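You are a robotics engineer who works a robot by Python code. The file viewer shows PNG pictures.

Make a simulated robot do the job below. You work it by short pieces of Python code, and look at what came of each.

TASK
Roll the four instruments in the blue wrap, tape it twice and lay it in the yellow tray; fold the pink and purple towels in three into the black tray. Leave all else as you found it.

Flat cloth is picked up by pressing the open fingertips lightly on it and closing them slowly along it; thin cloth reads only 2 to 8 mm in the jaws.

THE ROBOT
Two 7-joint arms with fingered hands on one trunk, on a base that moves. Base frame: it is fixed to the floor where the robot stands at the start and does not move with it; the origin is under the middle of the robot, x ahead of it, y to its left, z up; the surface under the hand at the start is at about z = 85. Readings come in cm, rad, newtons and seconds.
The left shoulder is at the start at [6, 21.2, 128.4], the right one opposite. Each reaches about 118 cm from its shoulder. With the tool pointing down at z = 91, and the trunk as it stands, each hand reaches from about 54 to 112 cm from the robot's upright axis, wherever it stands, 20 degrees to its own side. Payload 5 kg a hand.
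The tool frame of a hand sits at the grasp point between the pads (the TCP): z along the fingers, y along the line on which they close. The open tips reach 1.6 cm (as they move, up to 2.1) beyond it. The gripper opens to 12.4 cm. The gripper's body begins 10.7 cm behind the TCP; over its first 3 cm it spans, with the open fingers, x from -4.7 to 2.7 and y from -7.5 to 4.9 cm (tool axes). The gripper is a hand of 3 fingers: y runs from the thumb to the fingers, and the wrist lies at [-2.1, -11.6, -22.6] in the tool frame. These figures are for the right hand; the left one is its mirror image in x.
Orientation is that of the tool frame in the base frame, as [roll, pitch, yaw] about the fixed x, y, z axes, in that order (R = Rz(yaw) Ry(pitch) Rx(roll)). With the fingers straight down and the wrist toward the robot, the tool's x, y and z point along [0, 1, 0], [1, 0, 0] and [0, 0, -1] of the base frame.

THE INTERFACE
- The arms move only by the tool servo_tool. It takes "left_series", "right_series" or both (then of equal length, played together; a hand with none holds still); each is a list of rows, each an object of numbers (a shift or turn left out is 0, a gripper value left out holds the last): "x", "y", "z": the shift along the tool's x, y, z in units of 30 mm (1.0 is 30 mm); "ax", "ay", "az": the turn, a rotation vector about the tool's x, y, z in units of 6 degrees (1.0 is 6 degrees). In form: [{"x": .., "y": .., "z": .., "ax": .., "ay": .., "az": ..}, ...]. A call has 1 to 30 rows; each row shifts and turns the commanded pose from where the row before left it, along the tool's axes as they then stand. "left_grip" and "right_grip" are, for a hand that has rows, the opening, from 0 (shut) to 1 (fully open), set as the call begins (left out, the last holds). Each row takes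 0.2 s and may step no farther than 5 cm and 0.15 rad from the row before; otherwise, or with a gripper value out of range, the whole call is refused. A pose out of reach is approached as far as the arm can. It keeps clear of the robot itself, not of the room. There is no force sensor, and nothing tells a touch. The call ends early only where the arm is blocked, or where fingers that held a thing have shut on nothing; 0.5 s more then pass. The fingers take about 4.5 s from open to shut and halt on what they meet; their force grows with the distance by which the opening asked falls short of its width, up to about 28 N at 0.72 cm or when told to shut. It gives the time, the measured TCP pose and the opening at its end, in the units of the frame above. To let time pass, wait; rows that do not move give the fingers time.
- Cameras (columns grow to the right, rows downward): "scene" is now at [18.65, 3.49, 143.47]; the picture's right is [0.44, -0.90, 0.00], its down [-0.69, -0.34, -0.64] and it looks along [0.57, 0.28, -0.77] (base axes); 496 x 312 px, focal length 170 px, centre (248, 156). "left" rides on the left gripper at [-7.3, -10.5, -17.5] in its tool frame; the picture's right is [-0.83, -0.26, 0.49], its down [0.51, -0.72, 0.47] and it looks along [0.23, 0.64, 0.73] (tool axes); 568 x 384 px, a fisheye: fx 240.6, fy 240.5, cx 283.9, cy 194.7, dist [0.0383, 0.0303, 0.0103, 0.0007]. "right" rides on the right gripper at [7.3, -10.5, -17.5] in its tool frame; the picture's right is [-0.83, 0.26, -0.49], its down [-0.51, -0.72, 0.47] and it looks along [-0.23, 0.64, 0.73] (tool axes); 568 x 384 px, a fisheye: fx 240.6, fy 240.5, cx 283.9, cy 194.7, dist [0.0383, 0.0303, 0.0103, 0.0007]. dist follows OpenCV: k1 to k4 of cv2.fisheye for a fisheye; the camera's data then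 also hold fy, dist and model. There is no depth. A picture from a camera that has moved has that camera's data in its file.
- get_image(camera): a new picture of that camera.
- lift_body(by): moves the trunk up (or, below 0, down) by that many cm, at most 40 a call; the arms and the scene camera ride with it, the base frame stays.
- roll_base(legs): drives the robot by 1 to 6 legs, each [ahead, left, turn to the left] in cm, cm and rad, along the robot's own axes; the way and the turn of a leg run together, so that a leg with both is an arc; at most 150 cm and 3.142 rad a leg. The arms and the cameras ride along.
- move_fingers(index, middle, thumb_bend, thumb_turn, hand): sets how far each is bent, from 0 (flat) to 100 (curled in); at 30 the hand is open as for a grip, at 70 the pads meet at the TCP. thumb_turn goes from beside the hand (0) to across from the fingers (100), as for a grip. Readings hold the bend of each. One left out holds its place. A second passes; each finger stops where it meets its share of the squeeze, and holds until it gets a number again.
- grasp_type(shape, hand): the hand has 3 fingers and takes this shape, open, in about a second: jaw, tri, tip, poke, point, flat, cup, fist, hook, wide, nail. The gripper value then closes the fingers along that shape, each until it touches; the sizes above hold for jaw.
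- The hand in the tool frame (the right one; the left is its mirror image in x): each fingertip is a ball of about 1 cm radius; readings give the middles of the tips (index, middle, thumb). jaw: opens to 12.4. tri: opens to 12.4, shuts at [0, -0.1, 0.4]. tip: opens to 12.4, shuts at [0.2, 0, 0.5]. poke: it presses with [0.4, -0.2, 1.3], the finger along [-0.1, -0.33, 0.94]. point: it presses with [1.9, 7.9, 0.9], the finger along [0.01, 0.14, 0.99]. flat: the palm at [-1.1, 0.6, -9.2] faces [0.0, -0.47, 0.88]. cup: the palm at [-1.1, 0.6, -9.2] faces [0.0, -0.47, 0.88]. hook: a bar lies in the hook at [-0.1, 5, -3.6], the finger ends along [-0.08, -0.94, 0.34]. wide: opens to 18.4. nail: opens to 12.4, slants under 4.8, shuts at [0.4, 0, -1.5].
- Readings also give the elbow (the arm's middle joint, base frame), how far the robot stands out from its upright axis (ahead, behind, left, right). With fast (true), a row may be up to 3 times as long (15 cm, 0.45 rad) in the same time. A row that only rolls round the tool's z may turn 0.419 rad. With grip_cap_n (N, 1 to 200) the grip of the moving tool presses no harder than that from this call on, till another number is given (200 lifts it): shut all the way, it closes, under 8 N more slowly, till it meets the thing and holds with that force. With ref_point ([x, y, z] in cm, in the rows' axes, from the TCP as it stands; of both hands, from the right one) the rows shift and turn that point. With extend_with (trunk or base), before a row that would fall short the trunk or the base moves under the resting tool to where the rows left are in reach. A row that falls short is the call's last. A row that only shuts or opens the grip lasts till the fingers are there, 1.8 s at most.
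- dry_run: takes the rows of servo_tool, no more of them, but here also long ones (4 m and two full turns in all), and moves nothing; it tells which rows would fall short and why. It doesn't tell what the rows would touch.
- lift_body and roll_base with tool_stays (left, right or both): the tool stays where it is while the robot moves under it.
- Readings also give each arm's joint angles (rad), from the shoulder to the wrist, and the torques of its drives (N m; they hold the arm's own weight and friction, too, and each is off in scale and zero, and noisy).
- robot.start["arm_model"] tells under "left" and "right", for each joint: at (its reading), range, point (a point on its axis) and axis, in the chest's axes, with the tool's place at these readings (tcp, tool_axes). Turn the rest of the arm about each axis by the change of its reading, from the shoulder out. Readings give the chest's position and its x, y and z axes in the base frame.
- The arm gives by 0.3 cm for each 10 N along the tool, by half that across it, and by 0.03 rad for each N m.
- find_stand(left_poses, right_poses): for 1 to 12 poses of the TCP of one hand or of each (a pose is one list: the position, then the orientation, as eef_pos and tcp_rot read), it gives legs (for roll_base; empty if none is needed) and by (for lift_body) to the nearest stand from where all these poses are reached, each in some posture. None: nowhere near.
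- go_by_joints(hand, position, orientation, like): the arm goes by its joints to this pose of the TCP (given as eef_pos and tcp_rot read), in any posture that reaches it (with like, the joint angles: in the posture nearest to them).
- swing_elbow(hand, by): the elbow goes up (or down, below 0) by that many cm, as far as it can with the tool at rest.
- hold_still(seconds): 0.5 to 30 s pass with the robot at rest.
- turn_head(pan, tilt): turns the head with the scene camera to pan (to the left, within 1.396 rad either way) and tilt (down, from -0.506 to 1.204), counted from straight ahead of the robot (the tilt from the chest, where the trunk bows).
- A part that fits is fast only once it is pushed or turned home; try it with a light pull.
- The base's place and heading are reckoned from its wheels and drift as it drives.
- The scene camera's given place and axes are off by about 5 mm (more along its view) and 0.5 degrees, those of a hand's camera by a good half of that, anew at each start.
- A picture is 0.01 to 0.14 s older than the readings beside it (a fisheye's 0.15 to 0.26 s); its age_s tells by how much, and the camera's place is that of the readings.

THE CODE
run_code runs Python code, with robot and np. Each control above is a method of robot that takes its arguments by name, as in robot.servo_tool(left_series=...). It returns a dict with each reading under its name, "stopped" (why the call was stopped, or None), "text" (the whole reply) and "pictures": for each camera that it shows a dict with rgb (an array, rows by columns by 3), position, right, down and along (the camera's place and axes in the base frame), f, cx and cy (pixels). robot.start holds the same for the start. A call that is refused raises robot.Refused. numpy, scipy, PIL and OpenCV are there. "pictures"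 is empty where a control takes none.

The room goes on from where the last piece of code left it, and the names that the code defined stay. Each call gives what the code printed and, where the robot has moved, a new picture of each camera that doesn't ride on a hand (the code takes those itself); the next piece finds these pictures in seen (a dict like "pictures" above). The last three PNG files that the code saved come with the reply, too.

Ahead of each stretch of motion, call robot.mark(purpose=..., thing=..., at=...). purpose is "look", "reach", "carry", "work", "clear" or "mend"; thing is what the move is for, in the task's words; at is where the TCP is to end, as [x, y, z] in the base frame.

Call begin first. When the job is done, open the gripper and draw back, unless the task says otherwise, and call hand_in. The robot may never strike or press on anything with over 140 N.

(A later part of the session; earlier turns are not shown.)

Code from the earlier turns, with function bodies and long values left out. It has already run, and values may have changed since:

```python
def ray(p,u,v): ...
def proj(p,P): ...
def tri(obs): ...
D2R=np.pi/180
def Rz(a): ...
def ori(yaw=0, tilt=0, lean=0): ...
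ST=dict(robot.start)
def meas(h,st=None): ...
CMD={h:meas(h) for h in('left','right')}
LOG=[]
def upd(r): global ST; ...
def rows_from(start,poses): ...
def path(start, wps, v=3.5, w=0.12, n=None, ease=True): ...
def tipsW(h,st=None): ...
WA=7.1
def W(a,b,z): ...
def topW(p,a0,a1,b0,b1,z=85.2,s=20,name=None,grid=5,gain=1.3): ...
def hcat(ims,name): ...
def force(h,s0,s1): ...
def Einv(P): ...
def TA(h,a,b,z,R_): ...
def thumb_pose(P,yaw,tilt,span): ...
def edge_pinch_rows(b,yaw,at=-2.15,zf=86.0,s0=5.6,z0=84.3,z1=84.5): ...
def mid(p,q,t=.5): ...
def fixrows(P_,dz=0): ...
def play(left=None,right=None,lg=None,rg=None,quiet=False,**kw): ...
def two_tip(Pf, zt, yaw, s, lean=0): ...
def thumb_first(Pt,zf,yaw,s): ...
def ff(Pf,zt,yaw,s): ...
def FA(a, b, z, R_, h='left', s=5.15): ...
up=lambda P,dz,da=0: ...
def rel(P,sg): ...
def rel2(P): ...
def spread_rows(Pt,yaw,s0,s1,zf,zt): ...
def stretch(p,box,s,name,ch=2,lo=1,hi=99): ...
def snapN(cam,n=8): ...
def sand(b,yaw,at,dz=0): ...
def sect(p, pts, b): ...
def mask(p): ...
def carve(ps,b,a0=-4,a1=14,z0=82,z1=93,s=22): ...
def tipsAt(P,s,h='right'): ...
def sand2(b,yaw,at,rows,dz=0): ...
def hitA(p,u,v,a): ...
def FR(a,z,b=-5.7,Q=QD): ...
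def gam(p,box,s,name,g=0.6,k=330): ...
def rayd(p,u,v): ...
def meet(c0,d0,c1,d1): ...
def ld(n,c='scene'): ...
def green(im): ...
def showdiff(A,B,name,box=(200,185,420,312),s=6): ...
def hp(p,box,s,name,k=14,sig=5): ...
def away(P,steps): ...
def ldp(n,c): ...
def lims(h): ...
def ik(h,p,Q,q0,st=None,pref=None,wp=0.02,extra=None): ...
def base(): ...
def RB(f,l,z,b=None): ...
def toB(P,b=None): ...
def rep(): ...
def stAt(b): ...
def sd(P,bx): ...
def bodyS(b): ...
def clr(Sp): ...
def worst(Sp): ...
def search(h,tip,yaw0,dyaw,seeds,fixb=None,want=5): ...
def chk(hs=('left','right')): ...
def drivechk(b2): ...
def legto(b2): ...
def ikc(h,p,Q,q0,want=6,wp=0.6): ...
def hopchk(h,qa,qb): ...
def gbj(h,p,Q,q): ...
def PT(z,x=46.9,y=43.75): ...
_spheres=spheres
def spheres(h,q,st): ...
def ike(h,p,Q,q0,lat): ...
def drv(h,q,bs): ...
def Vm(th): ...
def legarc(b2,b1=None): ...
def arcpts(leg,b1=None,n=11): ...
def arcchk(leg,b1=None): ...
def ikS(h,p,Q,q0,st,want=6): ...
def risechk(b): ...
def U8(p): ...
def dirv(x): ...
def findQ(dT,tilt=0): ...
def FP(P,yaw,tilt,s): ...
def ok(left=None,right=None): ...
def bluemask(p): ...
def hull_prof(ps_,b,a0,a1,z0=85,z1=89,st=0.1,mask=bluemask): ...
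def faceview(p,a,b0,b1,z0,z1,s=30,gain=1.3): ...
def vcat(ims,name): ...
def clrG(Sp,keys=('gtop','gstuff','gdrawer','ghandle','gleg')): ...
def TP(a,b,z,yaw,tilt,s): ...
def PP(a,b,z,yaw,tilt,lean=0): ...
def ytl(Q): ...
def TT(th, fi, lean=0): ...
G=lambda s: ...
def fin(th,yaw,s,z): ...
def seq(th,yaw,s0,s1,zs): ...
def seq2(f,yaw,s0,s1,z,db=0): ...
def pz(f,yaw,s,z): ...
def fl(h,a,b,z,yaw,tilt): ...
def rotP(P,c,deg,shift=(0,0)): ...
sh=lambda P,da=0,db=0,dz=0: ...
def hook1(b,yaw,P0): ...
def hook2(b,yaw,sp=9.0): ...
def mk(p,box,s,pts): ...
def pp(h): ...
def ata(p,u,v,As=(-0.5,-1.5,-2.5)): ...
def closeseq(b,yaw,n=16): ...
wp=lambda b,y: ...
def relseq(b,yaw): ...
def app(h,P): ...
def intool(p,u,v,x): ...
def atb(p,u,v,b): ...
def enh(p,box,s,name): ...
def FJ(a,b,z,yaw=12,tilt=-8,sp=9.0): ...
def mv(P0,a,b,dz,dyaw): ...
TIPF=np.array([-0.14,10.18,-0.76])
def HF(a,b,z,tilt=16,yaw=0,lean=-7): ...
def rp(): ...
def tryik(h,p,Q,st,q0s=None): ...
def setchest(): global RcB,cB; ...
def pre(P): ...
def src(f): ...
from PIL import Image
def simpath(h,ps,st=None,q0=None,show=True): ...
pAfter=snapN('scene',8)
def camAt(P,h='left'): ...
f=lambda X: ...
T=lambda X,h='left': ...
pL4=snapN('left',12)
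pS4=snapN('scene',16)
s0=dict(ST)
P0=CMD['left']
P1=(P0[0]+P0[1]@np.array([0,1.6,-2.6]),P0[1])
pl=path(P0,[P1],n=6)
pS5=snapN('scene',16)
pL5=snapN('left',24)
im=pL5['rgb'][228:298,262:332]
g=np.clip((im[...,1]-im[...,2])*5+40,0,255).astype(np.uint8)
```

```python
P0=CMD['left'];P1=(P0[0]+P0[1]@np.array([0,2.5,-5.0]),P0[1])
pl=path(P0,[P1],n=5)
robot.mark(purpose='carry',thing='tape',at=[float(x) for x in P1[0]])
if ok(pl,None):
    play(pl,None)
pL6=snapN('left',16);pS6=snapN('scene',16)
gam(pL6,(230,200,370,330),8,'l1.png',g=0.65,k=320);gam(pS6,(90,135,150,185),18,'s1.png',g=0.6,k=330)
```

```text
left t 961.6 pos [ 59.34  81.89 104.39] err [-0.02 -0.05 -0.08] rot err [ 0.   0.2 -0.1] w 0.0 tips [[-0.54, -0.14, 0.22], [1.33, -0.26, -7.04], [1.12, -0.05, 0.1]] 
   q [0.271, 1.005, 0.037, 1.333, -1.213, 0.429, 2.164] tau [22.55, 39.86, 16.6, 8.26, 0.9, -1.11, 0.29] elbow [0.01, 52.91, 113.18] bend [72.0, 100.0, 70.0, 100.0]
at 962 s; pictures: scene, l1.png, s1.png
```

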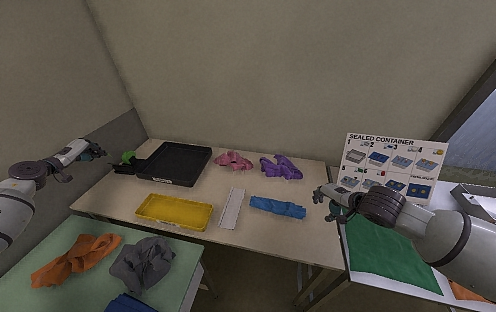

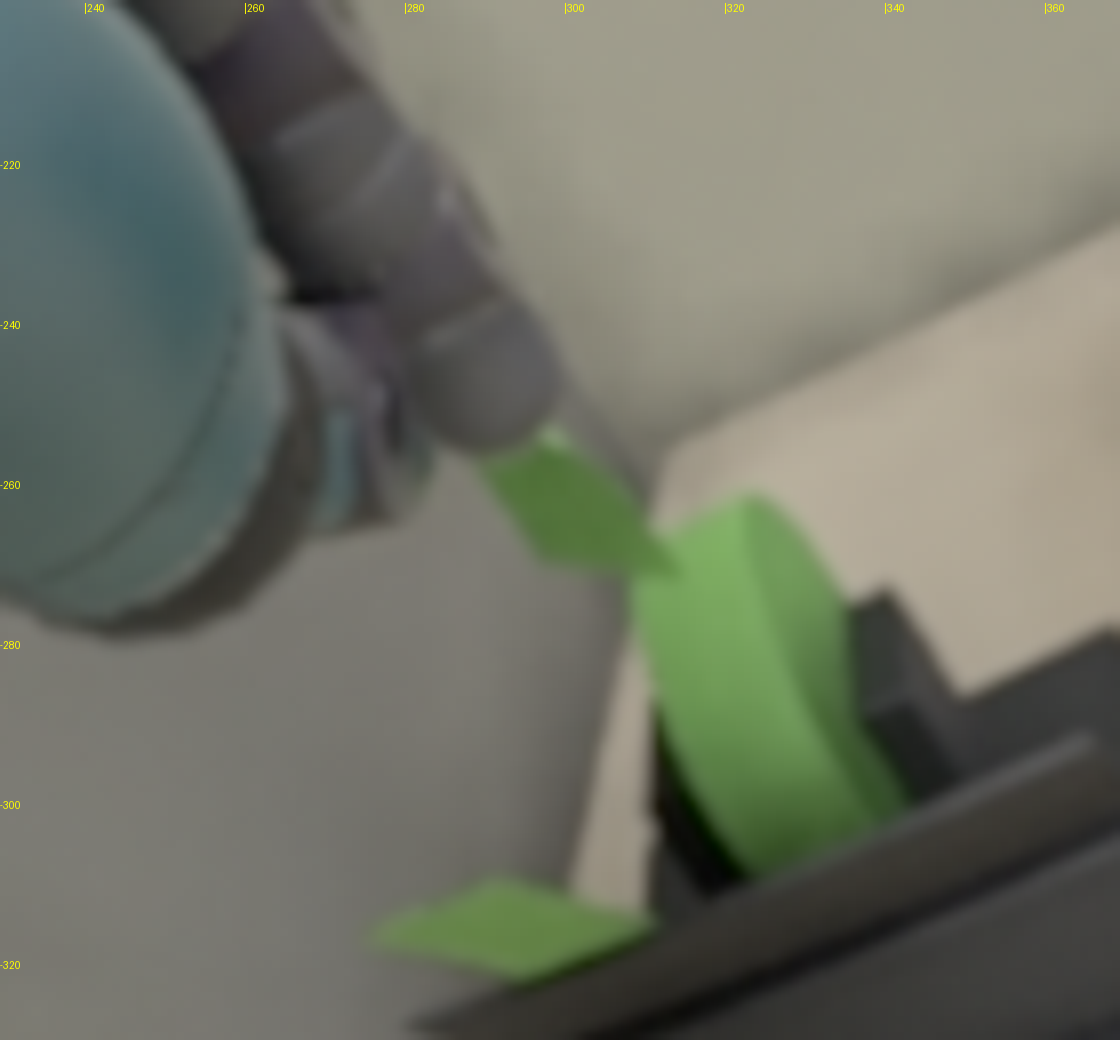

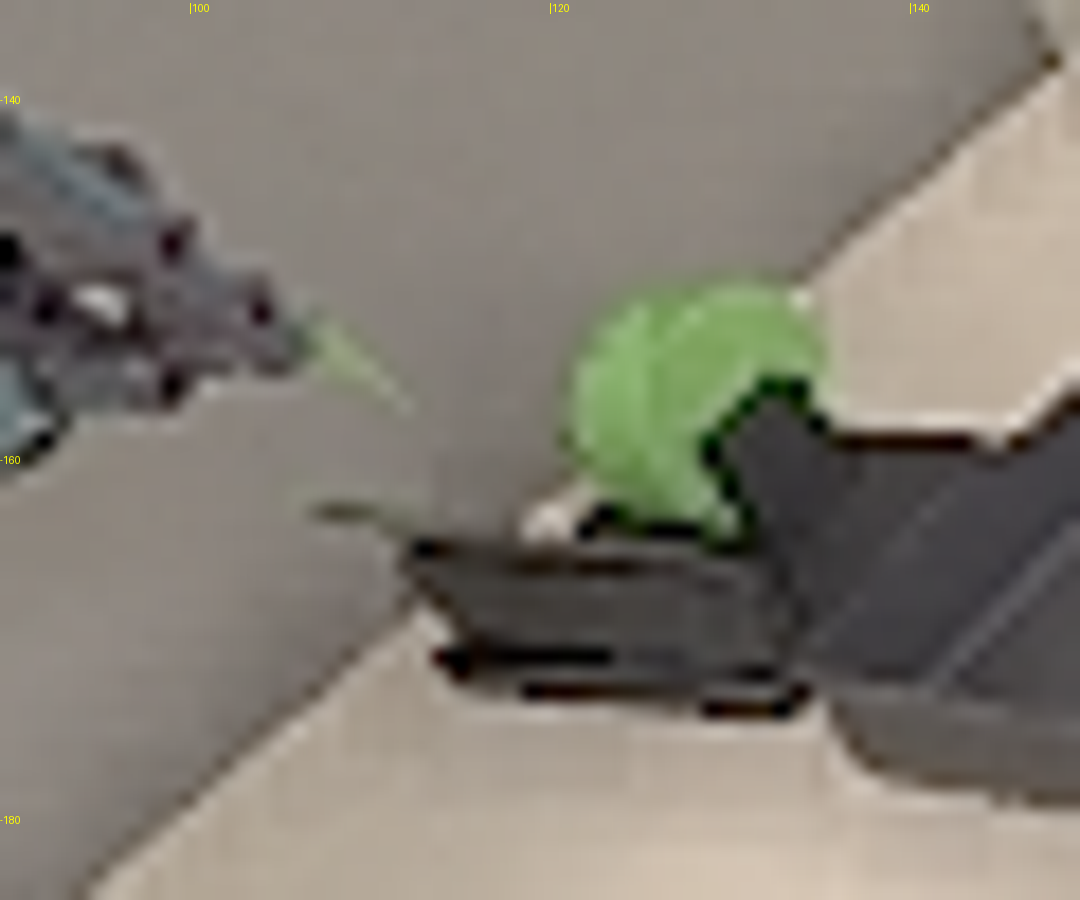

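```python
print(TIPF)
PLw=(W(17,27,97),ori(WA-45,35))
PRs=HF(23.8,7.5,89.3,16,8)
print(f(PRs[0]),tryik('right',*PRs,ST),tryik('right',*HF(16,7.5,87,16,8),ST))
c=camAt(PLw);print(f(c['position']),[proj(c,W(a,b,86.5)).round() for a,b in[(23,15),(16,15),(23,7),(23,-10),(16,-10)]],tryik('left',*PLw,ST))
PLw=(W(22,28,96),ori(WA-25,30))
c=camAt(PLw);print(f(c['position']),[proj(c,W(a,b,86.5)).round() for a,b in[(23,15),(16,15),(23,7),(23,-10),(16,-10)]],tryik('left',*PLw,ST))
pl=path(CMD['left'],[(W(17,62,104),ori(WA-8,36)),PLw],v=4.2)
pr=path(CMD['right'],[(W(14,-4,92.5),ori(WA+15,12,-4)),PRs],n=len(pl))
simpath('left',pl);simpath('right',pr);print(len(pl),ok(pl,pr))
```

```text
[-0.14 10.18 -0.76]
[14.36  5.88 85.77] (array([ 0.23,  0.48, -0.78,  2.16, -0.38, -1.4 ,  0.9 ]), np.float64(0.0), 0.0, array([ 34., -44.,  95.])) (array([ 0.08,  0.47, -0.82,  2.23, -0.54, -1.39,  0.94]), np.float64(0.0), 0.0, array([ 28., -46.,  94.]))
[ -1.38  35.01 105.26] [array([351., 238.]), array([391., 238.]), array([374., 206.]), array([405., 157.]), array([435., 149.])] (array([ 0.31,  0.79, -0.44,  1.97, -1.63,  0.61,  2.41]), np.float64(0.0), 0.0, array([  5.,  47., 105.]))
[  2.71  28.9  105.86] [array([403., 222.]), array([451., 238.]), array([437., 183.]), array([483., 122.]), array([525., 119.])] (array([ 0.23,  0.43, -0.21,  2.01, -2.34,  0.86,  2.83]), np.float64(0.0), 0.0, array([ 8., 33., 95.]))
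left max e 0.0 max a 0.0 min clr (17.9, 'gstuff', 18) end q [ 1.21  1.04 -1.64  2.01 -0.16 -0.39  1.44] elbow [16.0, 58.0, 125.0]
right max e 0.0 max a 0.0 min clr (22.0, 'gtop', 18) end q [ 0.24  0.49 -0.79  2.16 -0.38 -1.4   0.91] elbow [35.0, -44.0, 95.0]
18 True
at 962 s; pictures: scene
```

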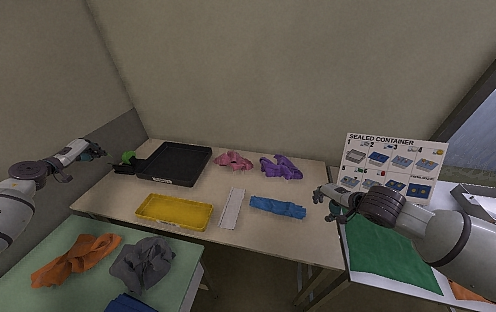

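```python
def frame(d,n):
    d=np.array(d,float);d/=np.linalg.norm(d);n=np.array(n,float);n-=d*(n@d);n/=np.linalg.norm(n);return np.c_[np.cross(n,d),n,d]
def layQ(d,n,yaw,slope,roll=0):
    # tool frame so that the strip (d,n in tool axes) points along yaw (rel W), sloping down by slope
    return ori(WA+yaw,90-slope)@Rz(roll)@frame(d,n).T
def hiel(z): return lambda q,t,Rt,pts:[0.05*max(0,z-pts[3][2])]
dS,nS=(0.08,-0.15,1),(-0.5,0.85,0.18)
for slope in(15,25,35):
  for yaw in (0,):
    Q=layQ(dS,nS,yaw,slope);p=W(17.5,8,87+6*np.sin(slope*D2R))
    q,e,a,pts=ik('left',p,Q,np.array([1.21,1.04,-1.64,2.01,-0.16,-0.39,1.44]),extra=hiel(112))
    Sp,_,_=spheres('left',q,ST)
    print(slope,ytl(Q),q.round(2),round(e,2),'elbow',pts[3].round(),'wrist',f(pts[5]),clrG(Sp),'cam',f(p+Q@[-7.3,-10.5,-17.5]))
print(robot.dry_run(left_series=rows_from(CMD['left'],pl))['text'][:900])
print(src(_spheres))
```

```text
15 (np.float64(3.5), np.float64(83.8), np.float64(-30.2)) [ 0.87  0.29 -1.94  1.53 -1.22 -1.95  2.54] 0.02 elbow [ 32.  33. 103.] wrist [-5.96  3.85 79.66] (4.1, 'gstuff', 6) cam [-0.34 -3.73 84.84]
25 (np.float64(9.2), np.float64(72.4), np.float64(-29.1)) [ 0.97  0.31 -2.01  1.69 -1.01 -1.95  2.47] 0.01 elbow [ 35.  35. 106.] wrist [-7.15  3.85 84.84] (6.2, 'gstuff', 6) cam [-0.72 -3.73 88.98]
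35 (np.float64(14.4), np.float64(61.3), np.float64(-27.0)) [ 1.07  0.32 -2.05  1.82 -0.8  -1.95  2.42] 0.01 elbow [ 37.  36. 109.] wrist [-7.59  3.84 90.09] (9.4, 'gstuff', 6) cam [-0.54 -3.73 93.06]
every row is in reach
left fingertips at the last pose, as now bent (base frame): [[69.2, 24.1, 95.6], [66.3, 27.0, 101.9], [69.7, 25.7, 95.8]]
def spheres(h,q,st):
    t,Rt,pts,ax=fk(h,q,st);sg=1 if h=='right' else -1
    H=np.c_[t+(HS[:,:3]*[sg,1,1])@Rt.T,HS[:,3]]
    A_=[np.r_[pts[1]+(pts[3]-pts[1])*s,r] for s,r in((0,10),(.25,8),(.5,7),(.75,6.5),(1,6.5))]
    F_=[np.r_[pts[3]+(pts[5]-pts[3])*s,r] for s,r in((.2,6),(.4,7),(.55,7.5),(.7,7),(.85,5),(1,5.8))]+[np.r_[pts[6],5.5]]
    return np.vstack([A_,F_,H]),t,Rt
at 962 s; pictures: scene
```

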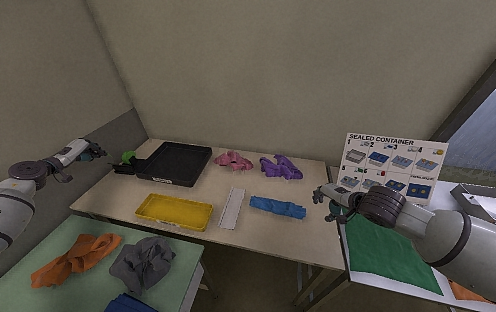

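```python
PLw=(W(21,27,97),ori(WA-25,32))
qW,e,a,pts=ik('left',*PLw,np.array([1.21,1.04,-1.64,2.01,-0.16,-0.39,1.44]),extra=hiel(118));print(qW.round(2),e,a,pts[3].round())
def simj(h,q1,n=11,q0=None):
    q0=np.array(ST[h+'_joint angles']) if q0 is None else q0
    for s in np.linspace(0,1,n):
        q=q0+(q1-q0)*s;Sp,t,Rt=spheres(h,q,ST);print(round(s,1),f(t),[float(x) for x in ytl(Rt)],clrG(Sp),'minz',round((Sp[:,2]-Sp[:,3]).min(),1))
simj('left',qW)
for slope,yaw in((45,-15),(45,-25),(40,-20)):
    Q=layQ(dS,nS,yaw,slope);p=W(17.5,8,87+6*np.sin(slope*D2R))
    q,e,a,pts=ik('left',p,Q,qW,extra=hiel(112))
    Sp,_,_=spheres('left',q,ST)
    print(slope,ytl(Q),q.round(2),round(e,2),'elbow',pts[3].round(),'wrist',f(pts[5]),clrG(Sp),'cam',f(p+Q@[-7.3,-10.5,-17.5]))
```

```text
[ 1.17  1.05 -1.6   2.05 -0.22 -0.41  1.47] 1.6321558161886023e-06 2.0944184165046623e-07 [ 15.  58. 124.]
0.0 [ 19.61  86.09 104.41] [4.5, 41.8, 0.1] (18.9, 'gstuff', 7) minz 103.1
0.1 [ 24.87  78.47 106.13] [-0.7, 45.3, 0.9] (19.2, 'gstuff', 7) minz 104.3
0.2 [ 28.8   70.72 107.46] [-5.3, 48.0, 1.4] (19.6, 'gstuff', 7) minz 105.3
0.3 [ 31.45  63.06 108.29] [-9.5, 49.8, 1.6] (20.0, 'gstuff', 7) minz 105.9
0.4 [ 32.9   55.73 108.53] [-13.1, 50.6, 1.6] (20.4, 'gstuff', 7) minz 106.1
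0.5 [ 33.24  48.9  108.12] [-16.2, 50.3, 1.3] (20.7, 'gstuff', 7) minz 105.7
0.6 [ 32.57  42.75 107.02] [-18.8, 48.9, 0.9] (20.8, 'gstuff', 8) minz 104.8
0.7 [ 30.95  37.38 105.28] [-21.0, 46.4, 0.4] (20.7, 'gstuff', 8) minz 103.4
0.8 [ 28.46  32.92 102.94] [-22.7, 42.7, 0.0] (20.5, 'gstuff', 8) minz 101.5
0.9 [ 25.13  29.44 100.13] [-24.0, 37.9, -0.1] (19.8, 'gstuff', 18) minz 99.3
1.0 [21. 27. 97.] [-25.0, 32.0, 0.0] (18.1, 'gstuff', 18) minz 96.6
45 (np.float64(4.0), np.float64(50.6), np.float64(-24.2)) [ 1.08  0.5  -1.97  1.98 -0.77 -1.56  2.32] 0.0 elbow [ 33.  43. 112.] wrist [-7.51 10.38 95.25] (9.5, 'gstuff', 7) cam [-2.26  1.15 96.95]
45 (np.float64(-6.0), np.float64(50.6), np.float64(-24.2)) [ 1.04  0.61 -1.89  1.99 -0.87 -1.29  2.32] 0.0 elbow [ 29.  46. 112.] wrist [-6.72 14.69 95.25] (8.5, 'gstuff', 7) cam [-3.15  4.69 96.95]
40 (np.float64(-3.2), np.float64(55.9), np.float64(-25.7)) [ 1.08  0.53 -2.    1.94 -0.91 -1.49  2.42] 0.0 elbow [ 32.  44. 112.] wrist [-7.45 12.64 92.69] (7.6, 'gstuff', 7) cam [-3.18  3.05 95.03]
at 962 s; pictures: none, as the robot has not moved
```

```python
robot.mark(purpose='carry',thing='tape',at=[float(x) for x in PLw[0]])
gbj('left',PLw[0],PLw[1],qW)
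print(ST['left_fingertips'],ST['left_bend'])
pRa=snapN('right',12);pLa=snapN('left',12)
gam(pLa,(230,60,568,330),4,'l1.png',g=0.8,k=320)
u,v=proj(pRa,meas('left')[0]);print(u,v);u=int(u);v=int(v)
gam(pRa,(max(0,u-50),max(0,v-45),u+70,v+55),9,'r1.png',g=0.7,k=320)
topW(U8(pLa),12,29,-15,20,z=86.4,s=34,name='l2.png',grid=5,gain=1.3)
```

```text
None t 967.8 dq [-0.02 -0.    0.02  0.    0.02 -0.   -0.02] pos [68.49, 23.51, 97.01]
[[-0.61, -0.51, 0.23], [1.33, -0.26, -7.04], [1.12, -0.05, 0.1]] [72.0, 100.0, 70.0, 100.0]
127.44100156823507 8.456478792087125
at 968 s; pictures: scene, l1.png, r1.png, l2.png
```

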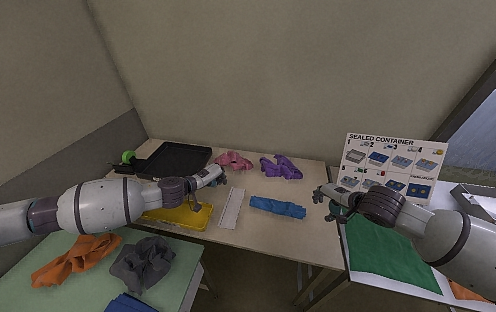

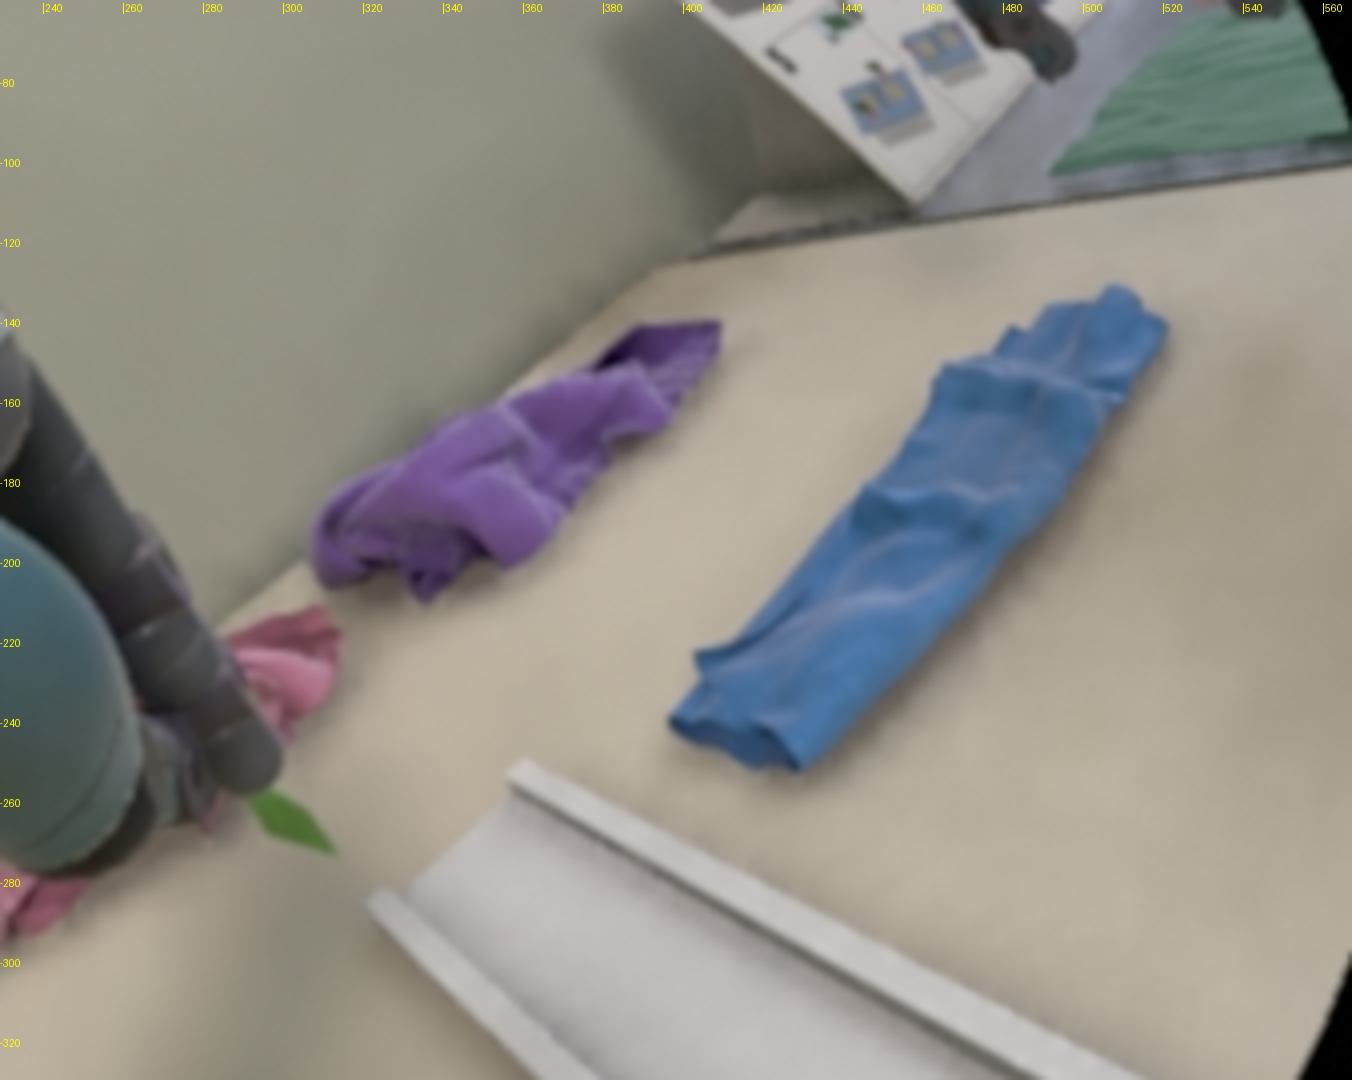

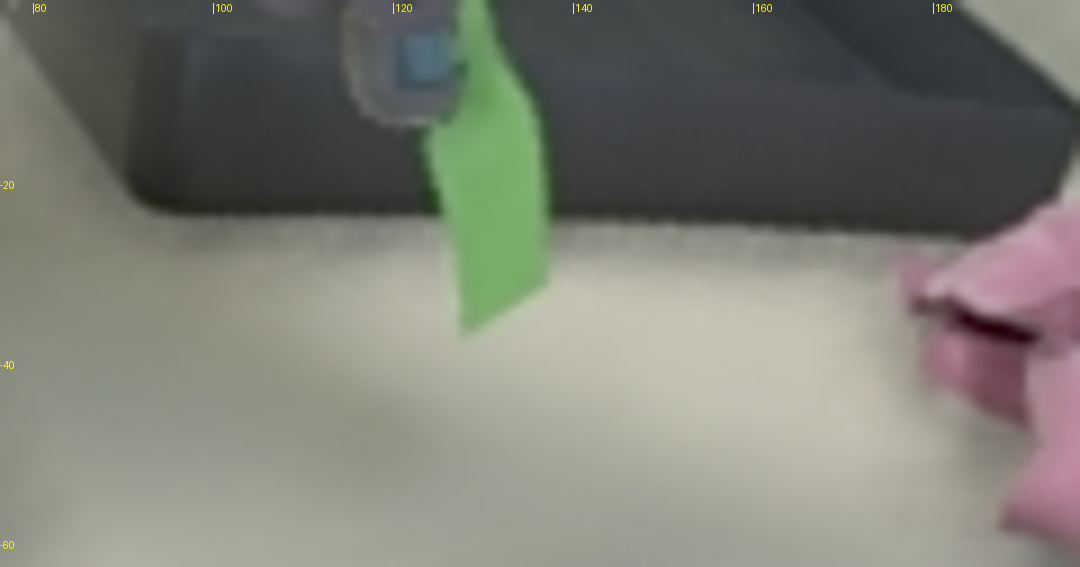

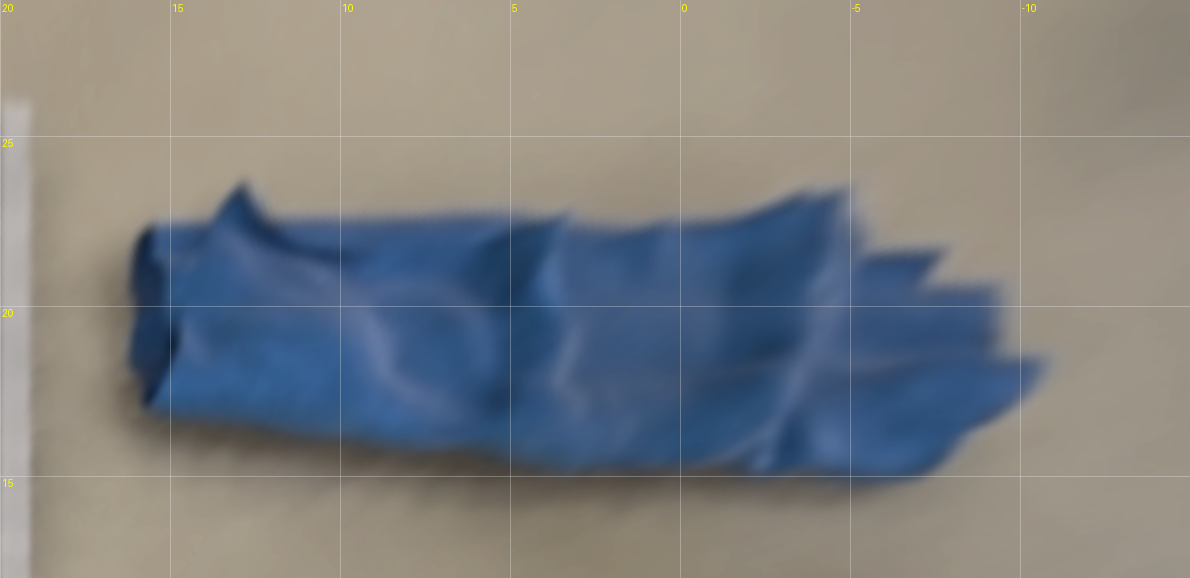

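```python
gam(pLa,(270,235,330,290),16,'l1.png',g=0.8,k=320)
for nm,o in dict(c1=[(pLa,313.5,273),(pRa,127.8,36.8)],c2=[(pLa,296,268.5),(pRa,137.3,30.5)],m=[(pLa,306,261.5),(pRa,123.3,15)]).items():
    X,r=tri(o);print(nm,T(X),r,f(X))
print([proj(pRa,t).round(1) for t in tipsW('left')])
pr=path(CMD['right'],[(W(14,-4,91),ori(WA+15,12,-4)),HF(23.6,8,89.0,16,8)],v=3.2)
if ok(None,pr):
    robot.mark(purpose='reach',thing='blue wrap',at=[float(x) for x in pr[-1][0]])
    upd(robot.move_fingers(index=14,middle=14,thumb_bend=70,thumb_turn=0,hand='right'))
    play(None,pr)
s0=dict(ST);rp()
L=snapN('left',8);gam(L,(330,90,540,290),6,'l2.png',g=0.8,k=320)
```

```text
c1 [-0.34 -1.96  4.6 ] [0.19 0.19] [21.49 26.34 92.07]
c2 [ 1.44 -0.42  4.86] [0.3 0.3] [23.55 27.35 92.66]
m [-0.96 -1.52  0.92] [0.75 0.75] [19.81 26.44 95.43]
[array([124.8,  12.1]), array([108.5, -37.3]), array([127.8,   6.9])]
right t 971.6 pos [64.52  2.27 85.44] err [ 0.03  0.08 -0.03] rot err [-0.   0.3 -0.1] w 11.8 tips [[1.17, 9.88, -1.12], [-1.58, 10.62, -0.45], [10.31, 1.04, -5.27]] 
   q [0.229, 0.468, -0.784, 2.154, -0.386, -1.4, 0.901] tau [18.56, 4.02, 8.89, 20.16, -1.84, 0.65, 0.47] elbow [34.3, -43.32, 94.58] bend [14.0, 14.0, 40.0, 20.0]
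[[1.17, 9.88, -1.12], [-1.58, 10.62, -0.45], [10.31, 1.04, -5.27]] [array([23.09,  9.32, 89.03]), array([24.36,  6.69, 88.92]), array([12.27, 17.17, 89.51])] [0. 0. 0.] [ 0.03  0.08 -0.03] [0. 0. 0. 0. 0. 0. 0.]
at 972 s; pictures: scene, l1.png, l2.png
```

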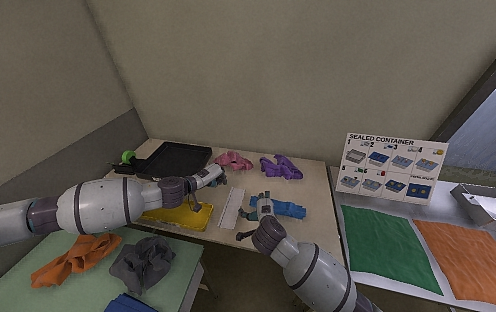

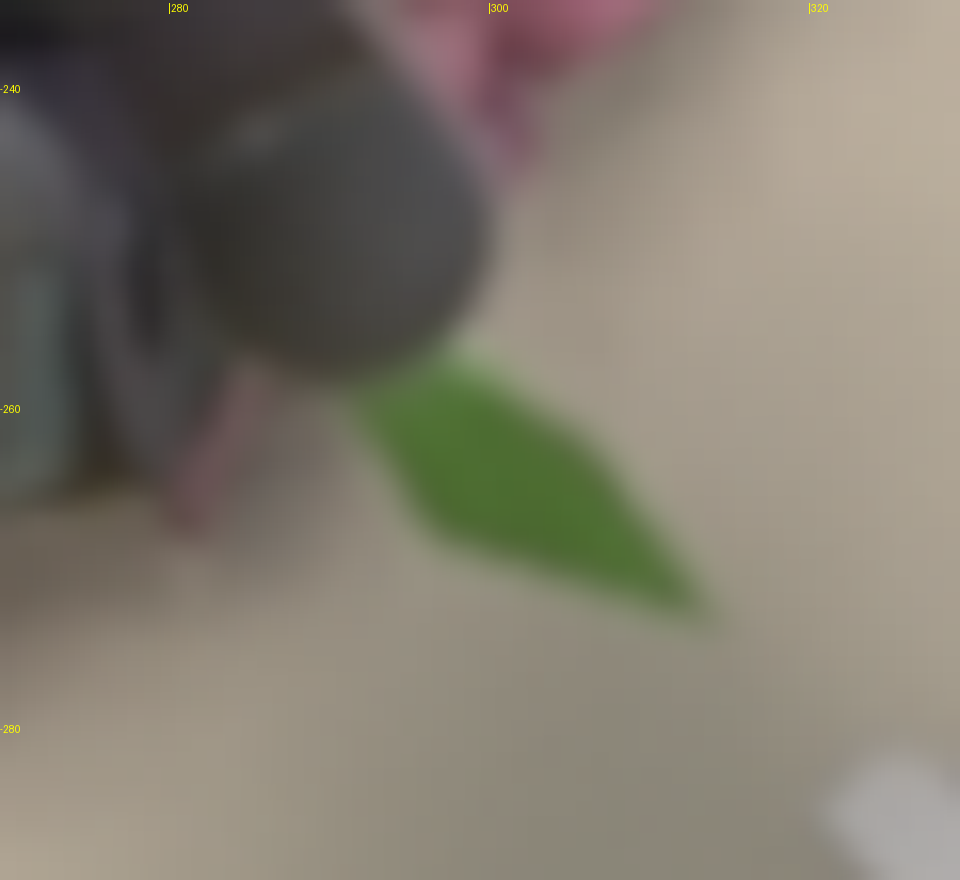

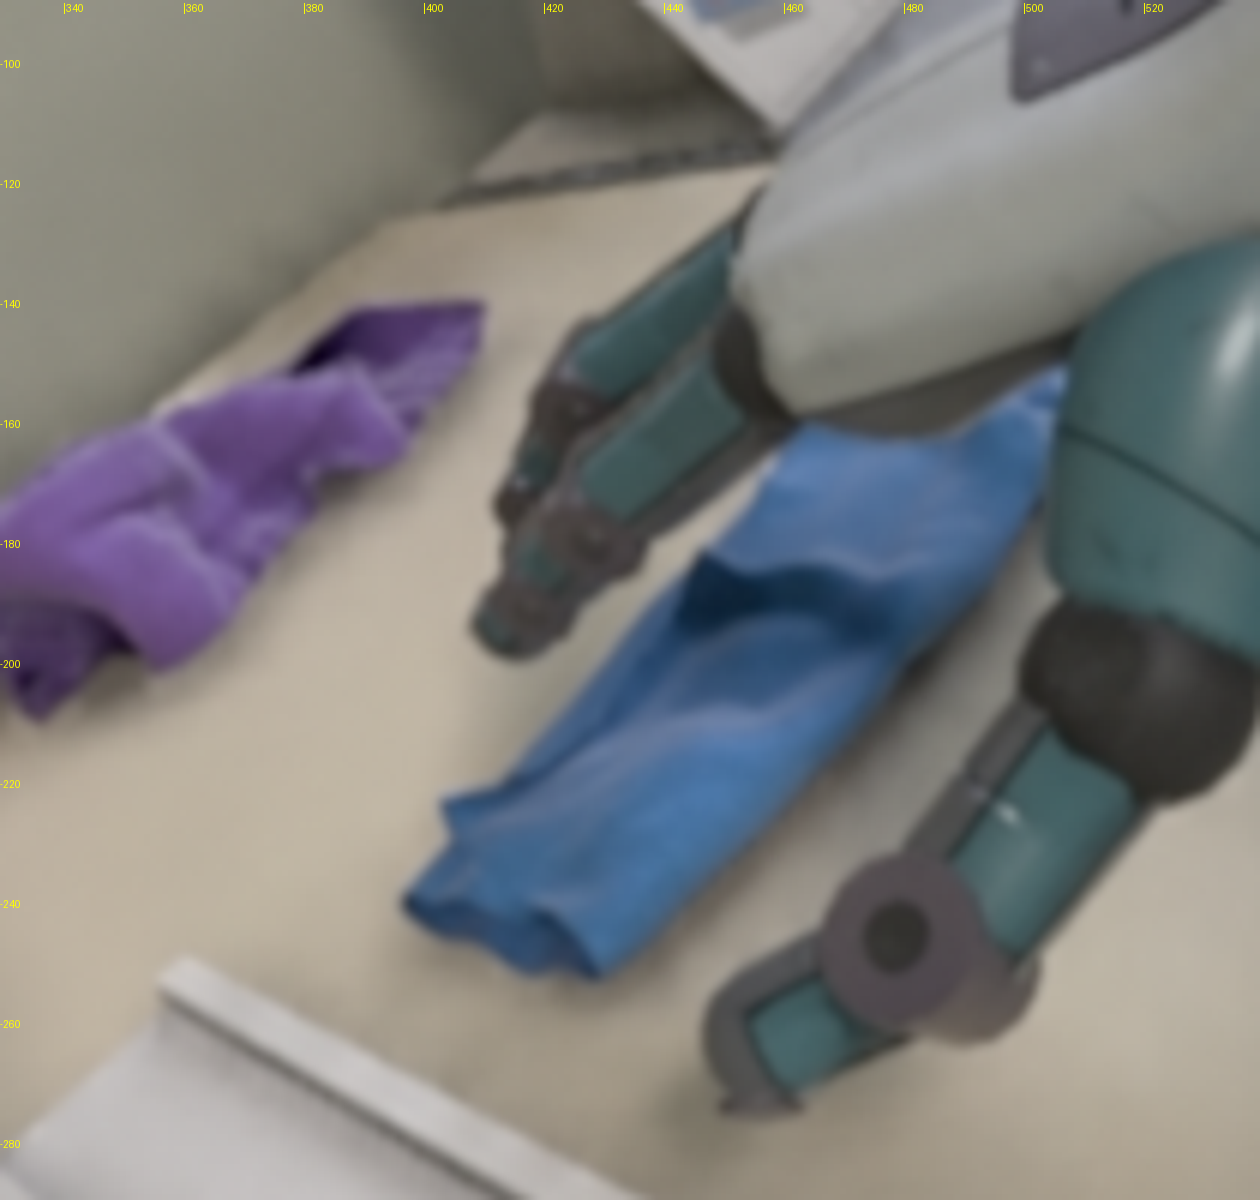

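```python
seen_=set()
for l in LOG:
    b_=l.get('right_bend')
    if b_ and b_[3]<40 and tuple(b_) not in seen_:seen_.add(tuple(b_));print(l['time'],b_,l['right_fingertips'][2])
A0=topW(U8(L),10,28,-14,18,86.4,20,None,2,1.5)
P1=HF(23.3,8.2,86.98,16,-10);P2=HF(20.3,8.2,87.05,16,-10)
print([f(P1[0]+P1[1]@np.array(t)) for t in ST['right_fingertips']])
pr=path(CMD['right'],[HF(23.4,8.2,87.8,16,-10),P1],n=5)+path(P1,[P2],n=6)
if ok(None,pr):
    robot.mark(purpose='work',thing='blue wrap',at=[float(x) for x in pr[-1][0]])
    play(None,pr,quiet=True)
rp()
L=snapN('left',8);gam(L,(370,110,540,280),7,'l2.png',g=0.8,k=320);hcat([A0,topW(U8(L),10,28,-14,18,86.4,20,None,2,1.5)],'a.png')
```

```text
859.4 [5.0, 3.0, 34.0, 15.0] [5.76, 6.44, -5.62]
861.7 [0.0, 0.0, 70.0, 0.0] [5.02, 6.9, -5.83]
862.9 [0.0, 0.0, 32.0, 0.0] [5.38, 6.82, -5.82]
864.8 [1.0, 0.0, 70.0, 0.0] [5.09, 6.91, -5.84]
874.5 [0.0, 1.0, 70.0, 0.0] [5.09, 6.91, -5.84]
905.8 [15.0, 14.0, 36.0, 22.0] [11.05, -0.15, -4.98]
907.5 [15.0, 14.0, 35.0, 23.0] [11.29, 0.65, -6.19]
909.0 [15.0, 14.0, 34.0, 13.0] [11.98, 0.42, -6.86]
911.1 [14.0, 13.0, 34.0, 8.0] [12.1, 0.81, -7.8]
912.8 [14.0, 13.0, 34.0, 10.0] [12.09, 0.91, -7.74]
914.5 [14.0, 14.0, 34.0, 8.0] [12.07, 0.85, -7.74]
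916.7 [14.0, 13.0, 34.0, 6.0] [12.23, 0.78, -7.82]
921.3 [14.0, 14.0, 34.0, 6.0] [12.23, 0.78, -7.82]
971.6 [14.0, 14.0, 40.0, 20.0] [10.31, 1.04, -5.27]
[array([23.15,  9.58, 87.08]), array([23.55,  6.68, 86.98]), array([15.26, 20.37, 87.51])]
[[1.17, 9.88, -1.12], [-1.58, 10.62, -0.45], [11.1, 1.27, -6.55]] [array([20.16,  9.62, 87.15]), array([20.56,  6.73, 87.05]), array([12.27, 21.35, 88.75])] [ 6.1  0.3 -6.4] [0.   0.01 0.01] [-2.24 -6.86 -4.28  0.54 -0.44 -0.15 -0.04]
at 974 s; pictures: scene, l2.png, a.png
```

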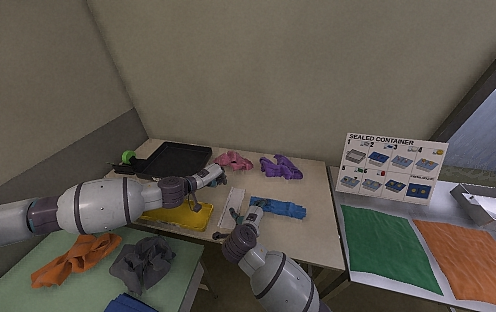

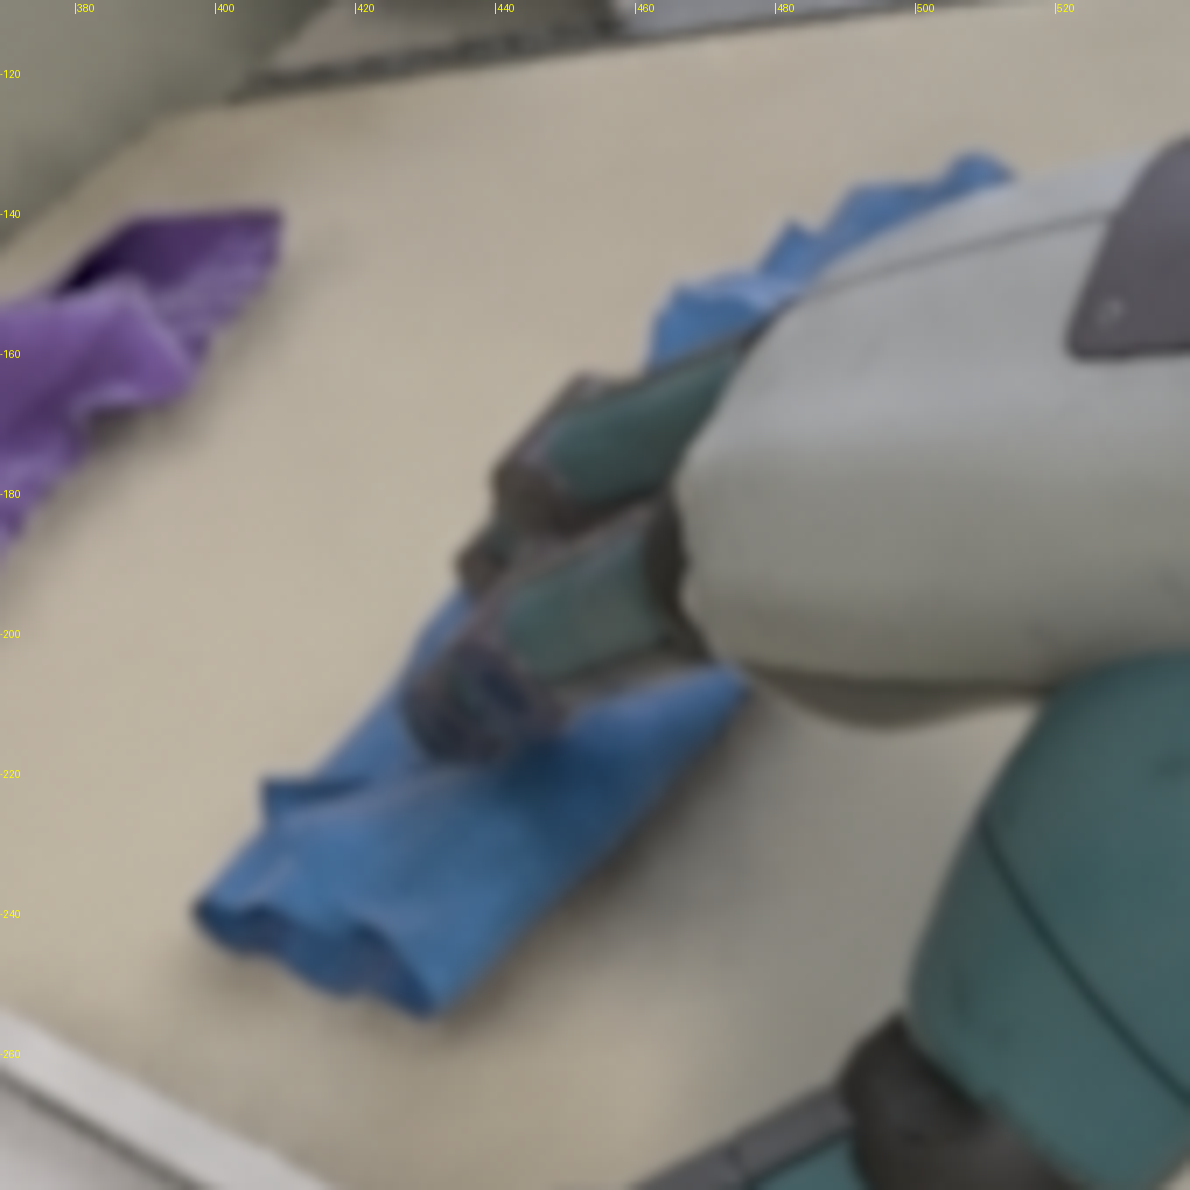

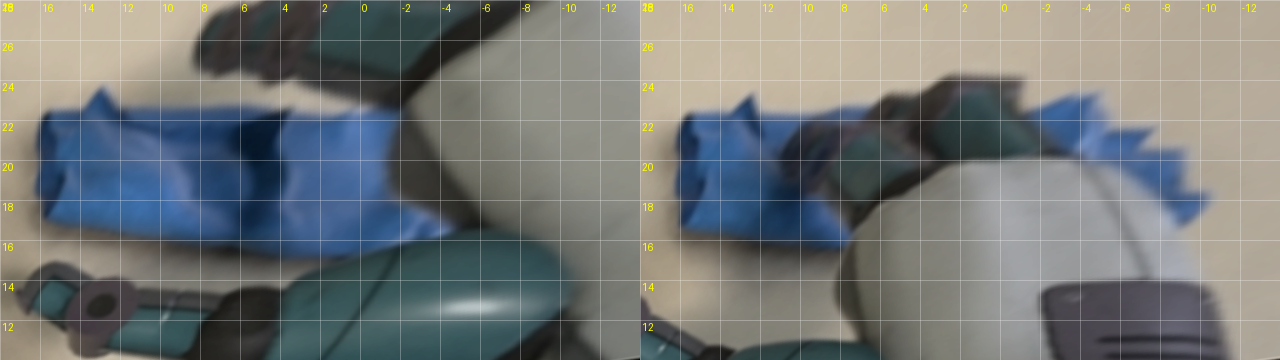

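```python
S=snapN('scene',10)
hcat([topW(U8(pAfter),2,32,12,32,86,26,None,2,1.2),topW(U8(S),2,32,12,32,86,26,None,2,1.2)],'a.png')
hcat([gam(pLa,(300,220,568,384),3,'t.png',0.8,300),gam(L,(300,220,568,384),3,'t.png',0.8,300)],'b.png')
R_=snapN('right',8);gam(R_,(0,0,568,384),2,'r0.png',0.8,320)
print(ST['right_bend'])
```

```text
[14.0, 14.0, 80.0, 23.0]
at 974 s; pictures: t.png, b.png, r0.png
```

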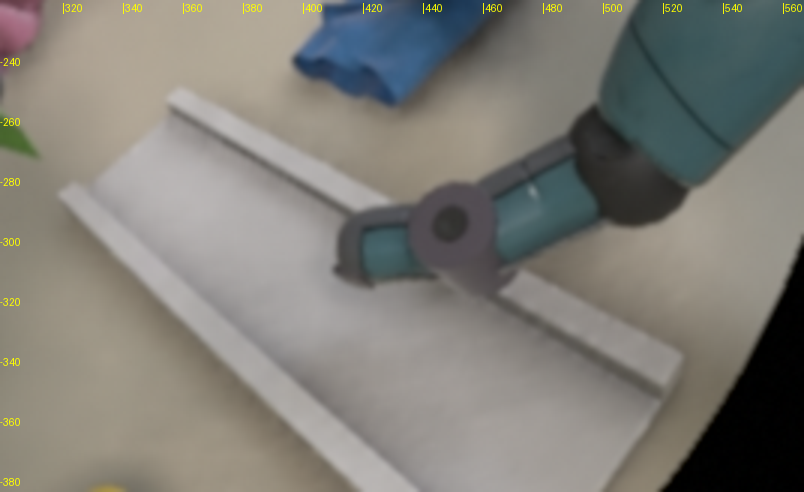

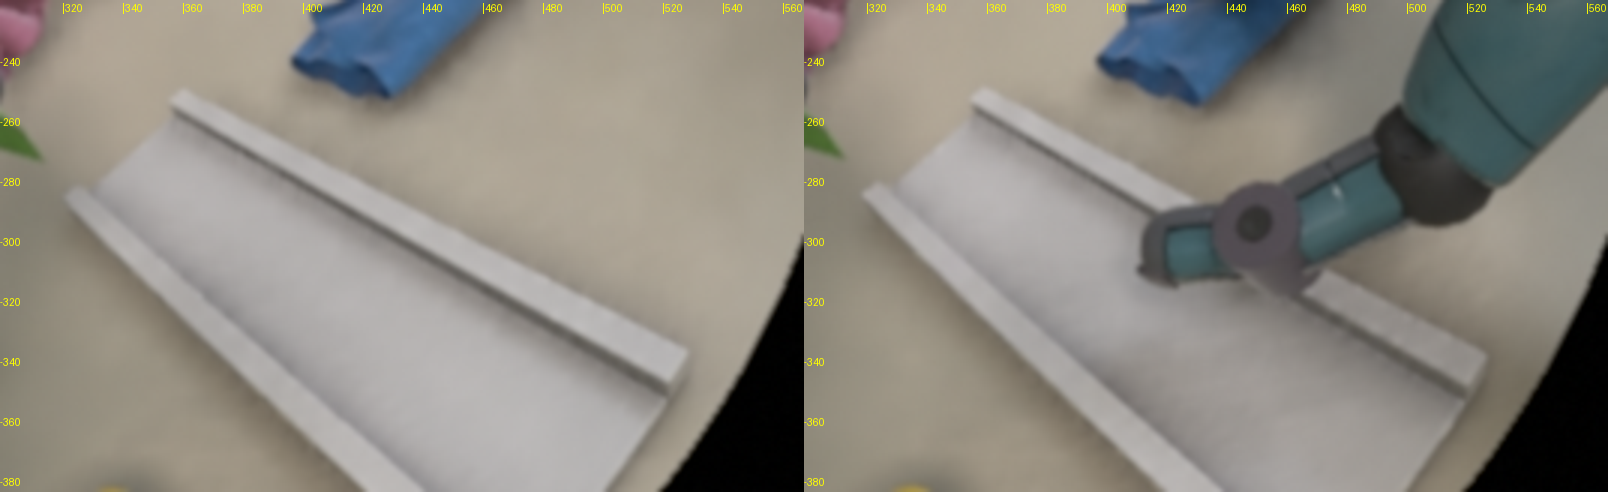

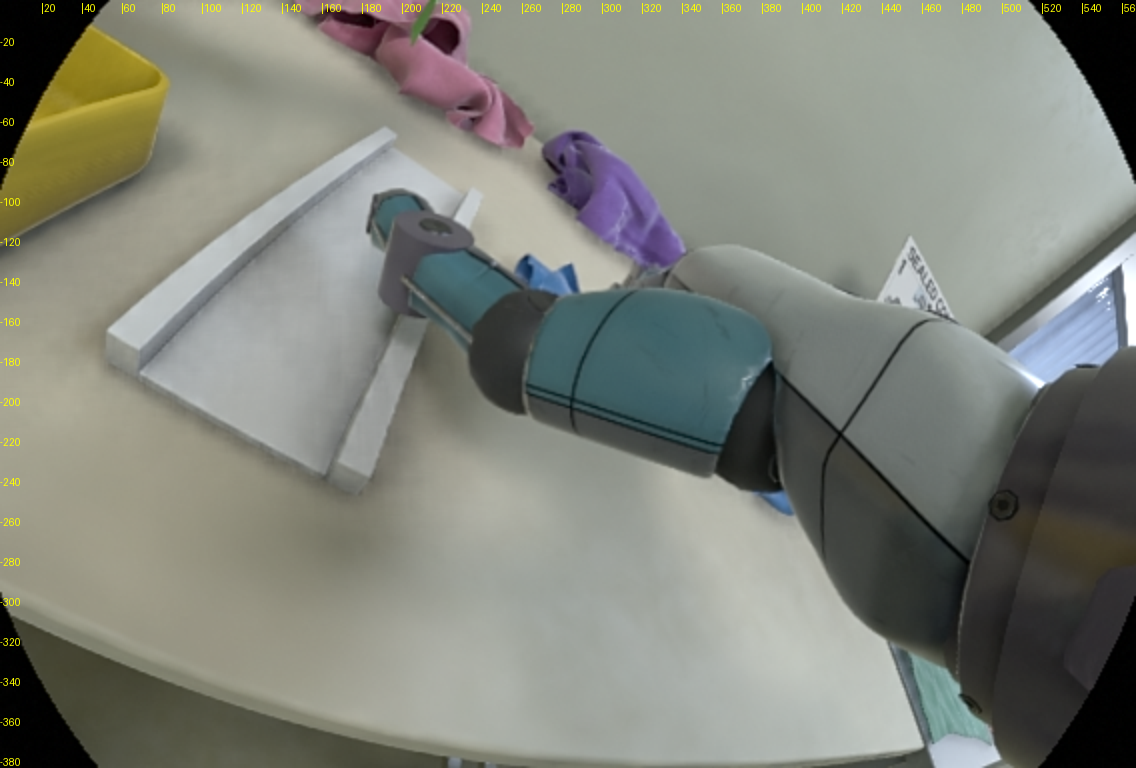

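```python
robot.mark(purpose='work',thing='blue wrap',at=[float(x) for x in HF(23,8.2,86.8,16,-8)[0]])
upd(robot.grasp_type(shape='flat',hand='right'))
print(ST['right_fingertips'],ST['right_bend'])
pr=path(CMD['right'],[HF(21.5,8.2,88.2,16,-8),HF(23.0,8.2,88.2,16,-8)],n=3)
if ok(None,pr):play(None,pr,quiet=True)
upd(robot.move_fingers(index=14,middle=14,hand='right'))
s0=dict(ST);rp();print(ST['right_bend'])
L=snapN('left',8);gam(L,(370,110,540,280),7,'l2.png',g=0.8,k=320);topW(U8(L),10,28,-14,18,86.4,30,'a.png',2,1.5)
```

```text
[[1.58, 11.62, -2.61], [-1.46, 13.02, -2.26], [5.74, 6.69, -5.93]] [1.0, 1.0, 32.0, 1.0]
[[1.17, 9.88, -1.03], [-1.46, 10.67, -0.42], [5.32, 6.85, -5.83]] [array([22.83,  9.6 , 88.23]), array([23.39,  6.84, 88.19]), array([19.26, 14.72, 91.47])] [0. 0. 0.] [0.   0.01 0.03] [0. 0. 0. 0. 0. 0. 0.]
[14.0, 14.0, 33.0, 5.0]
at 977 s; pictures: scene, l2.png, a.png
```

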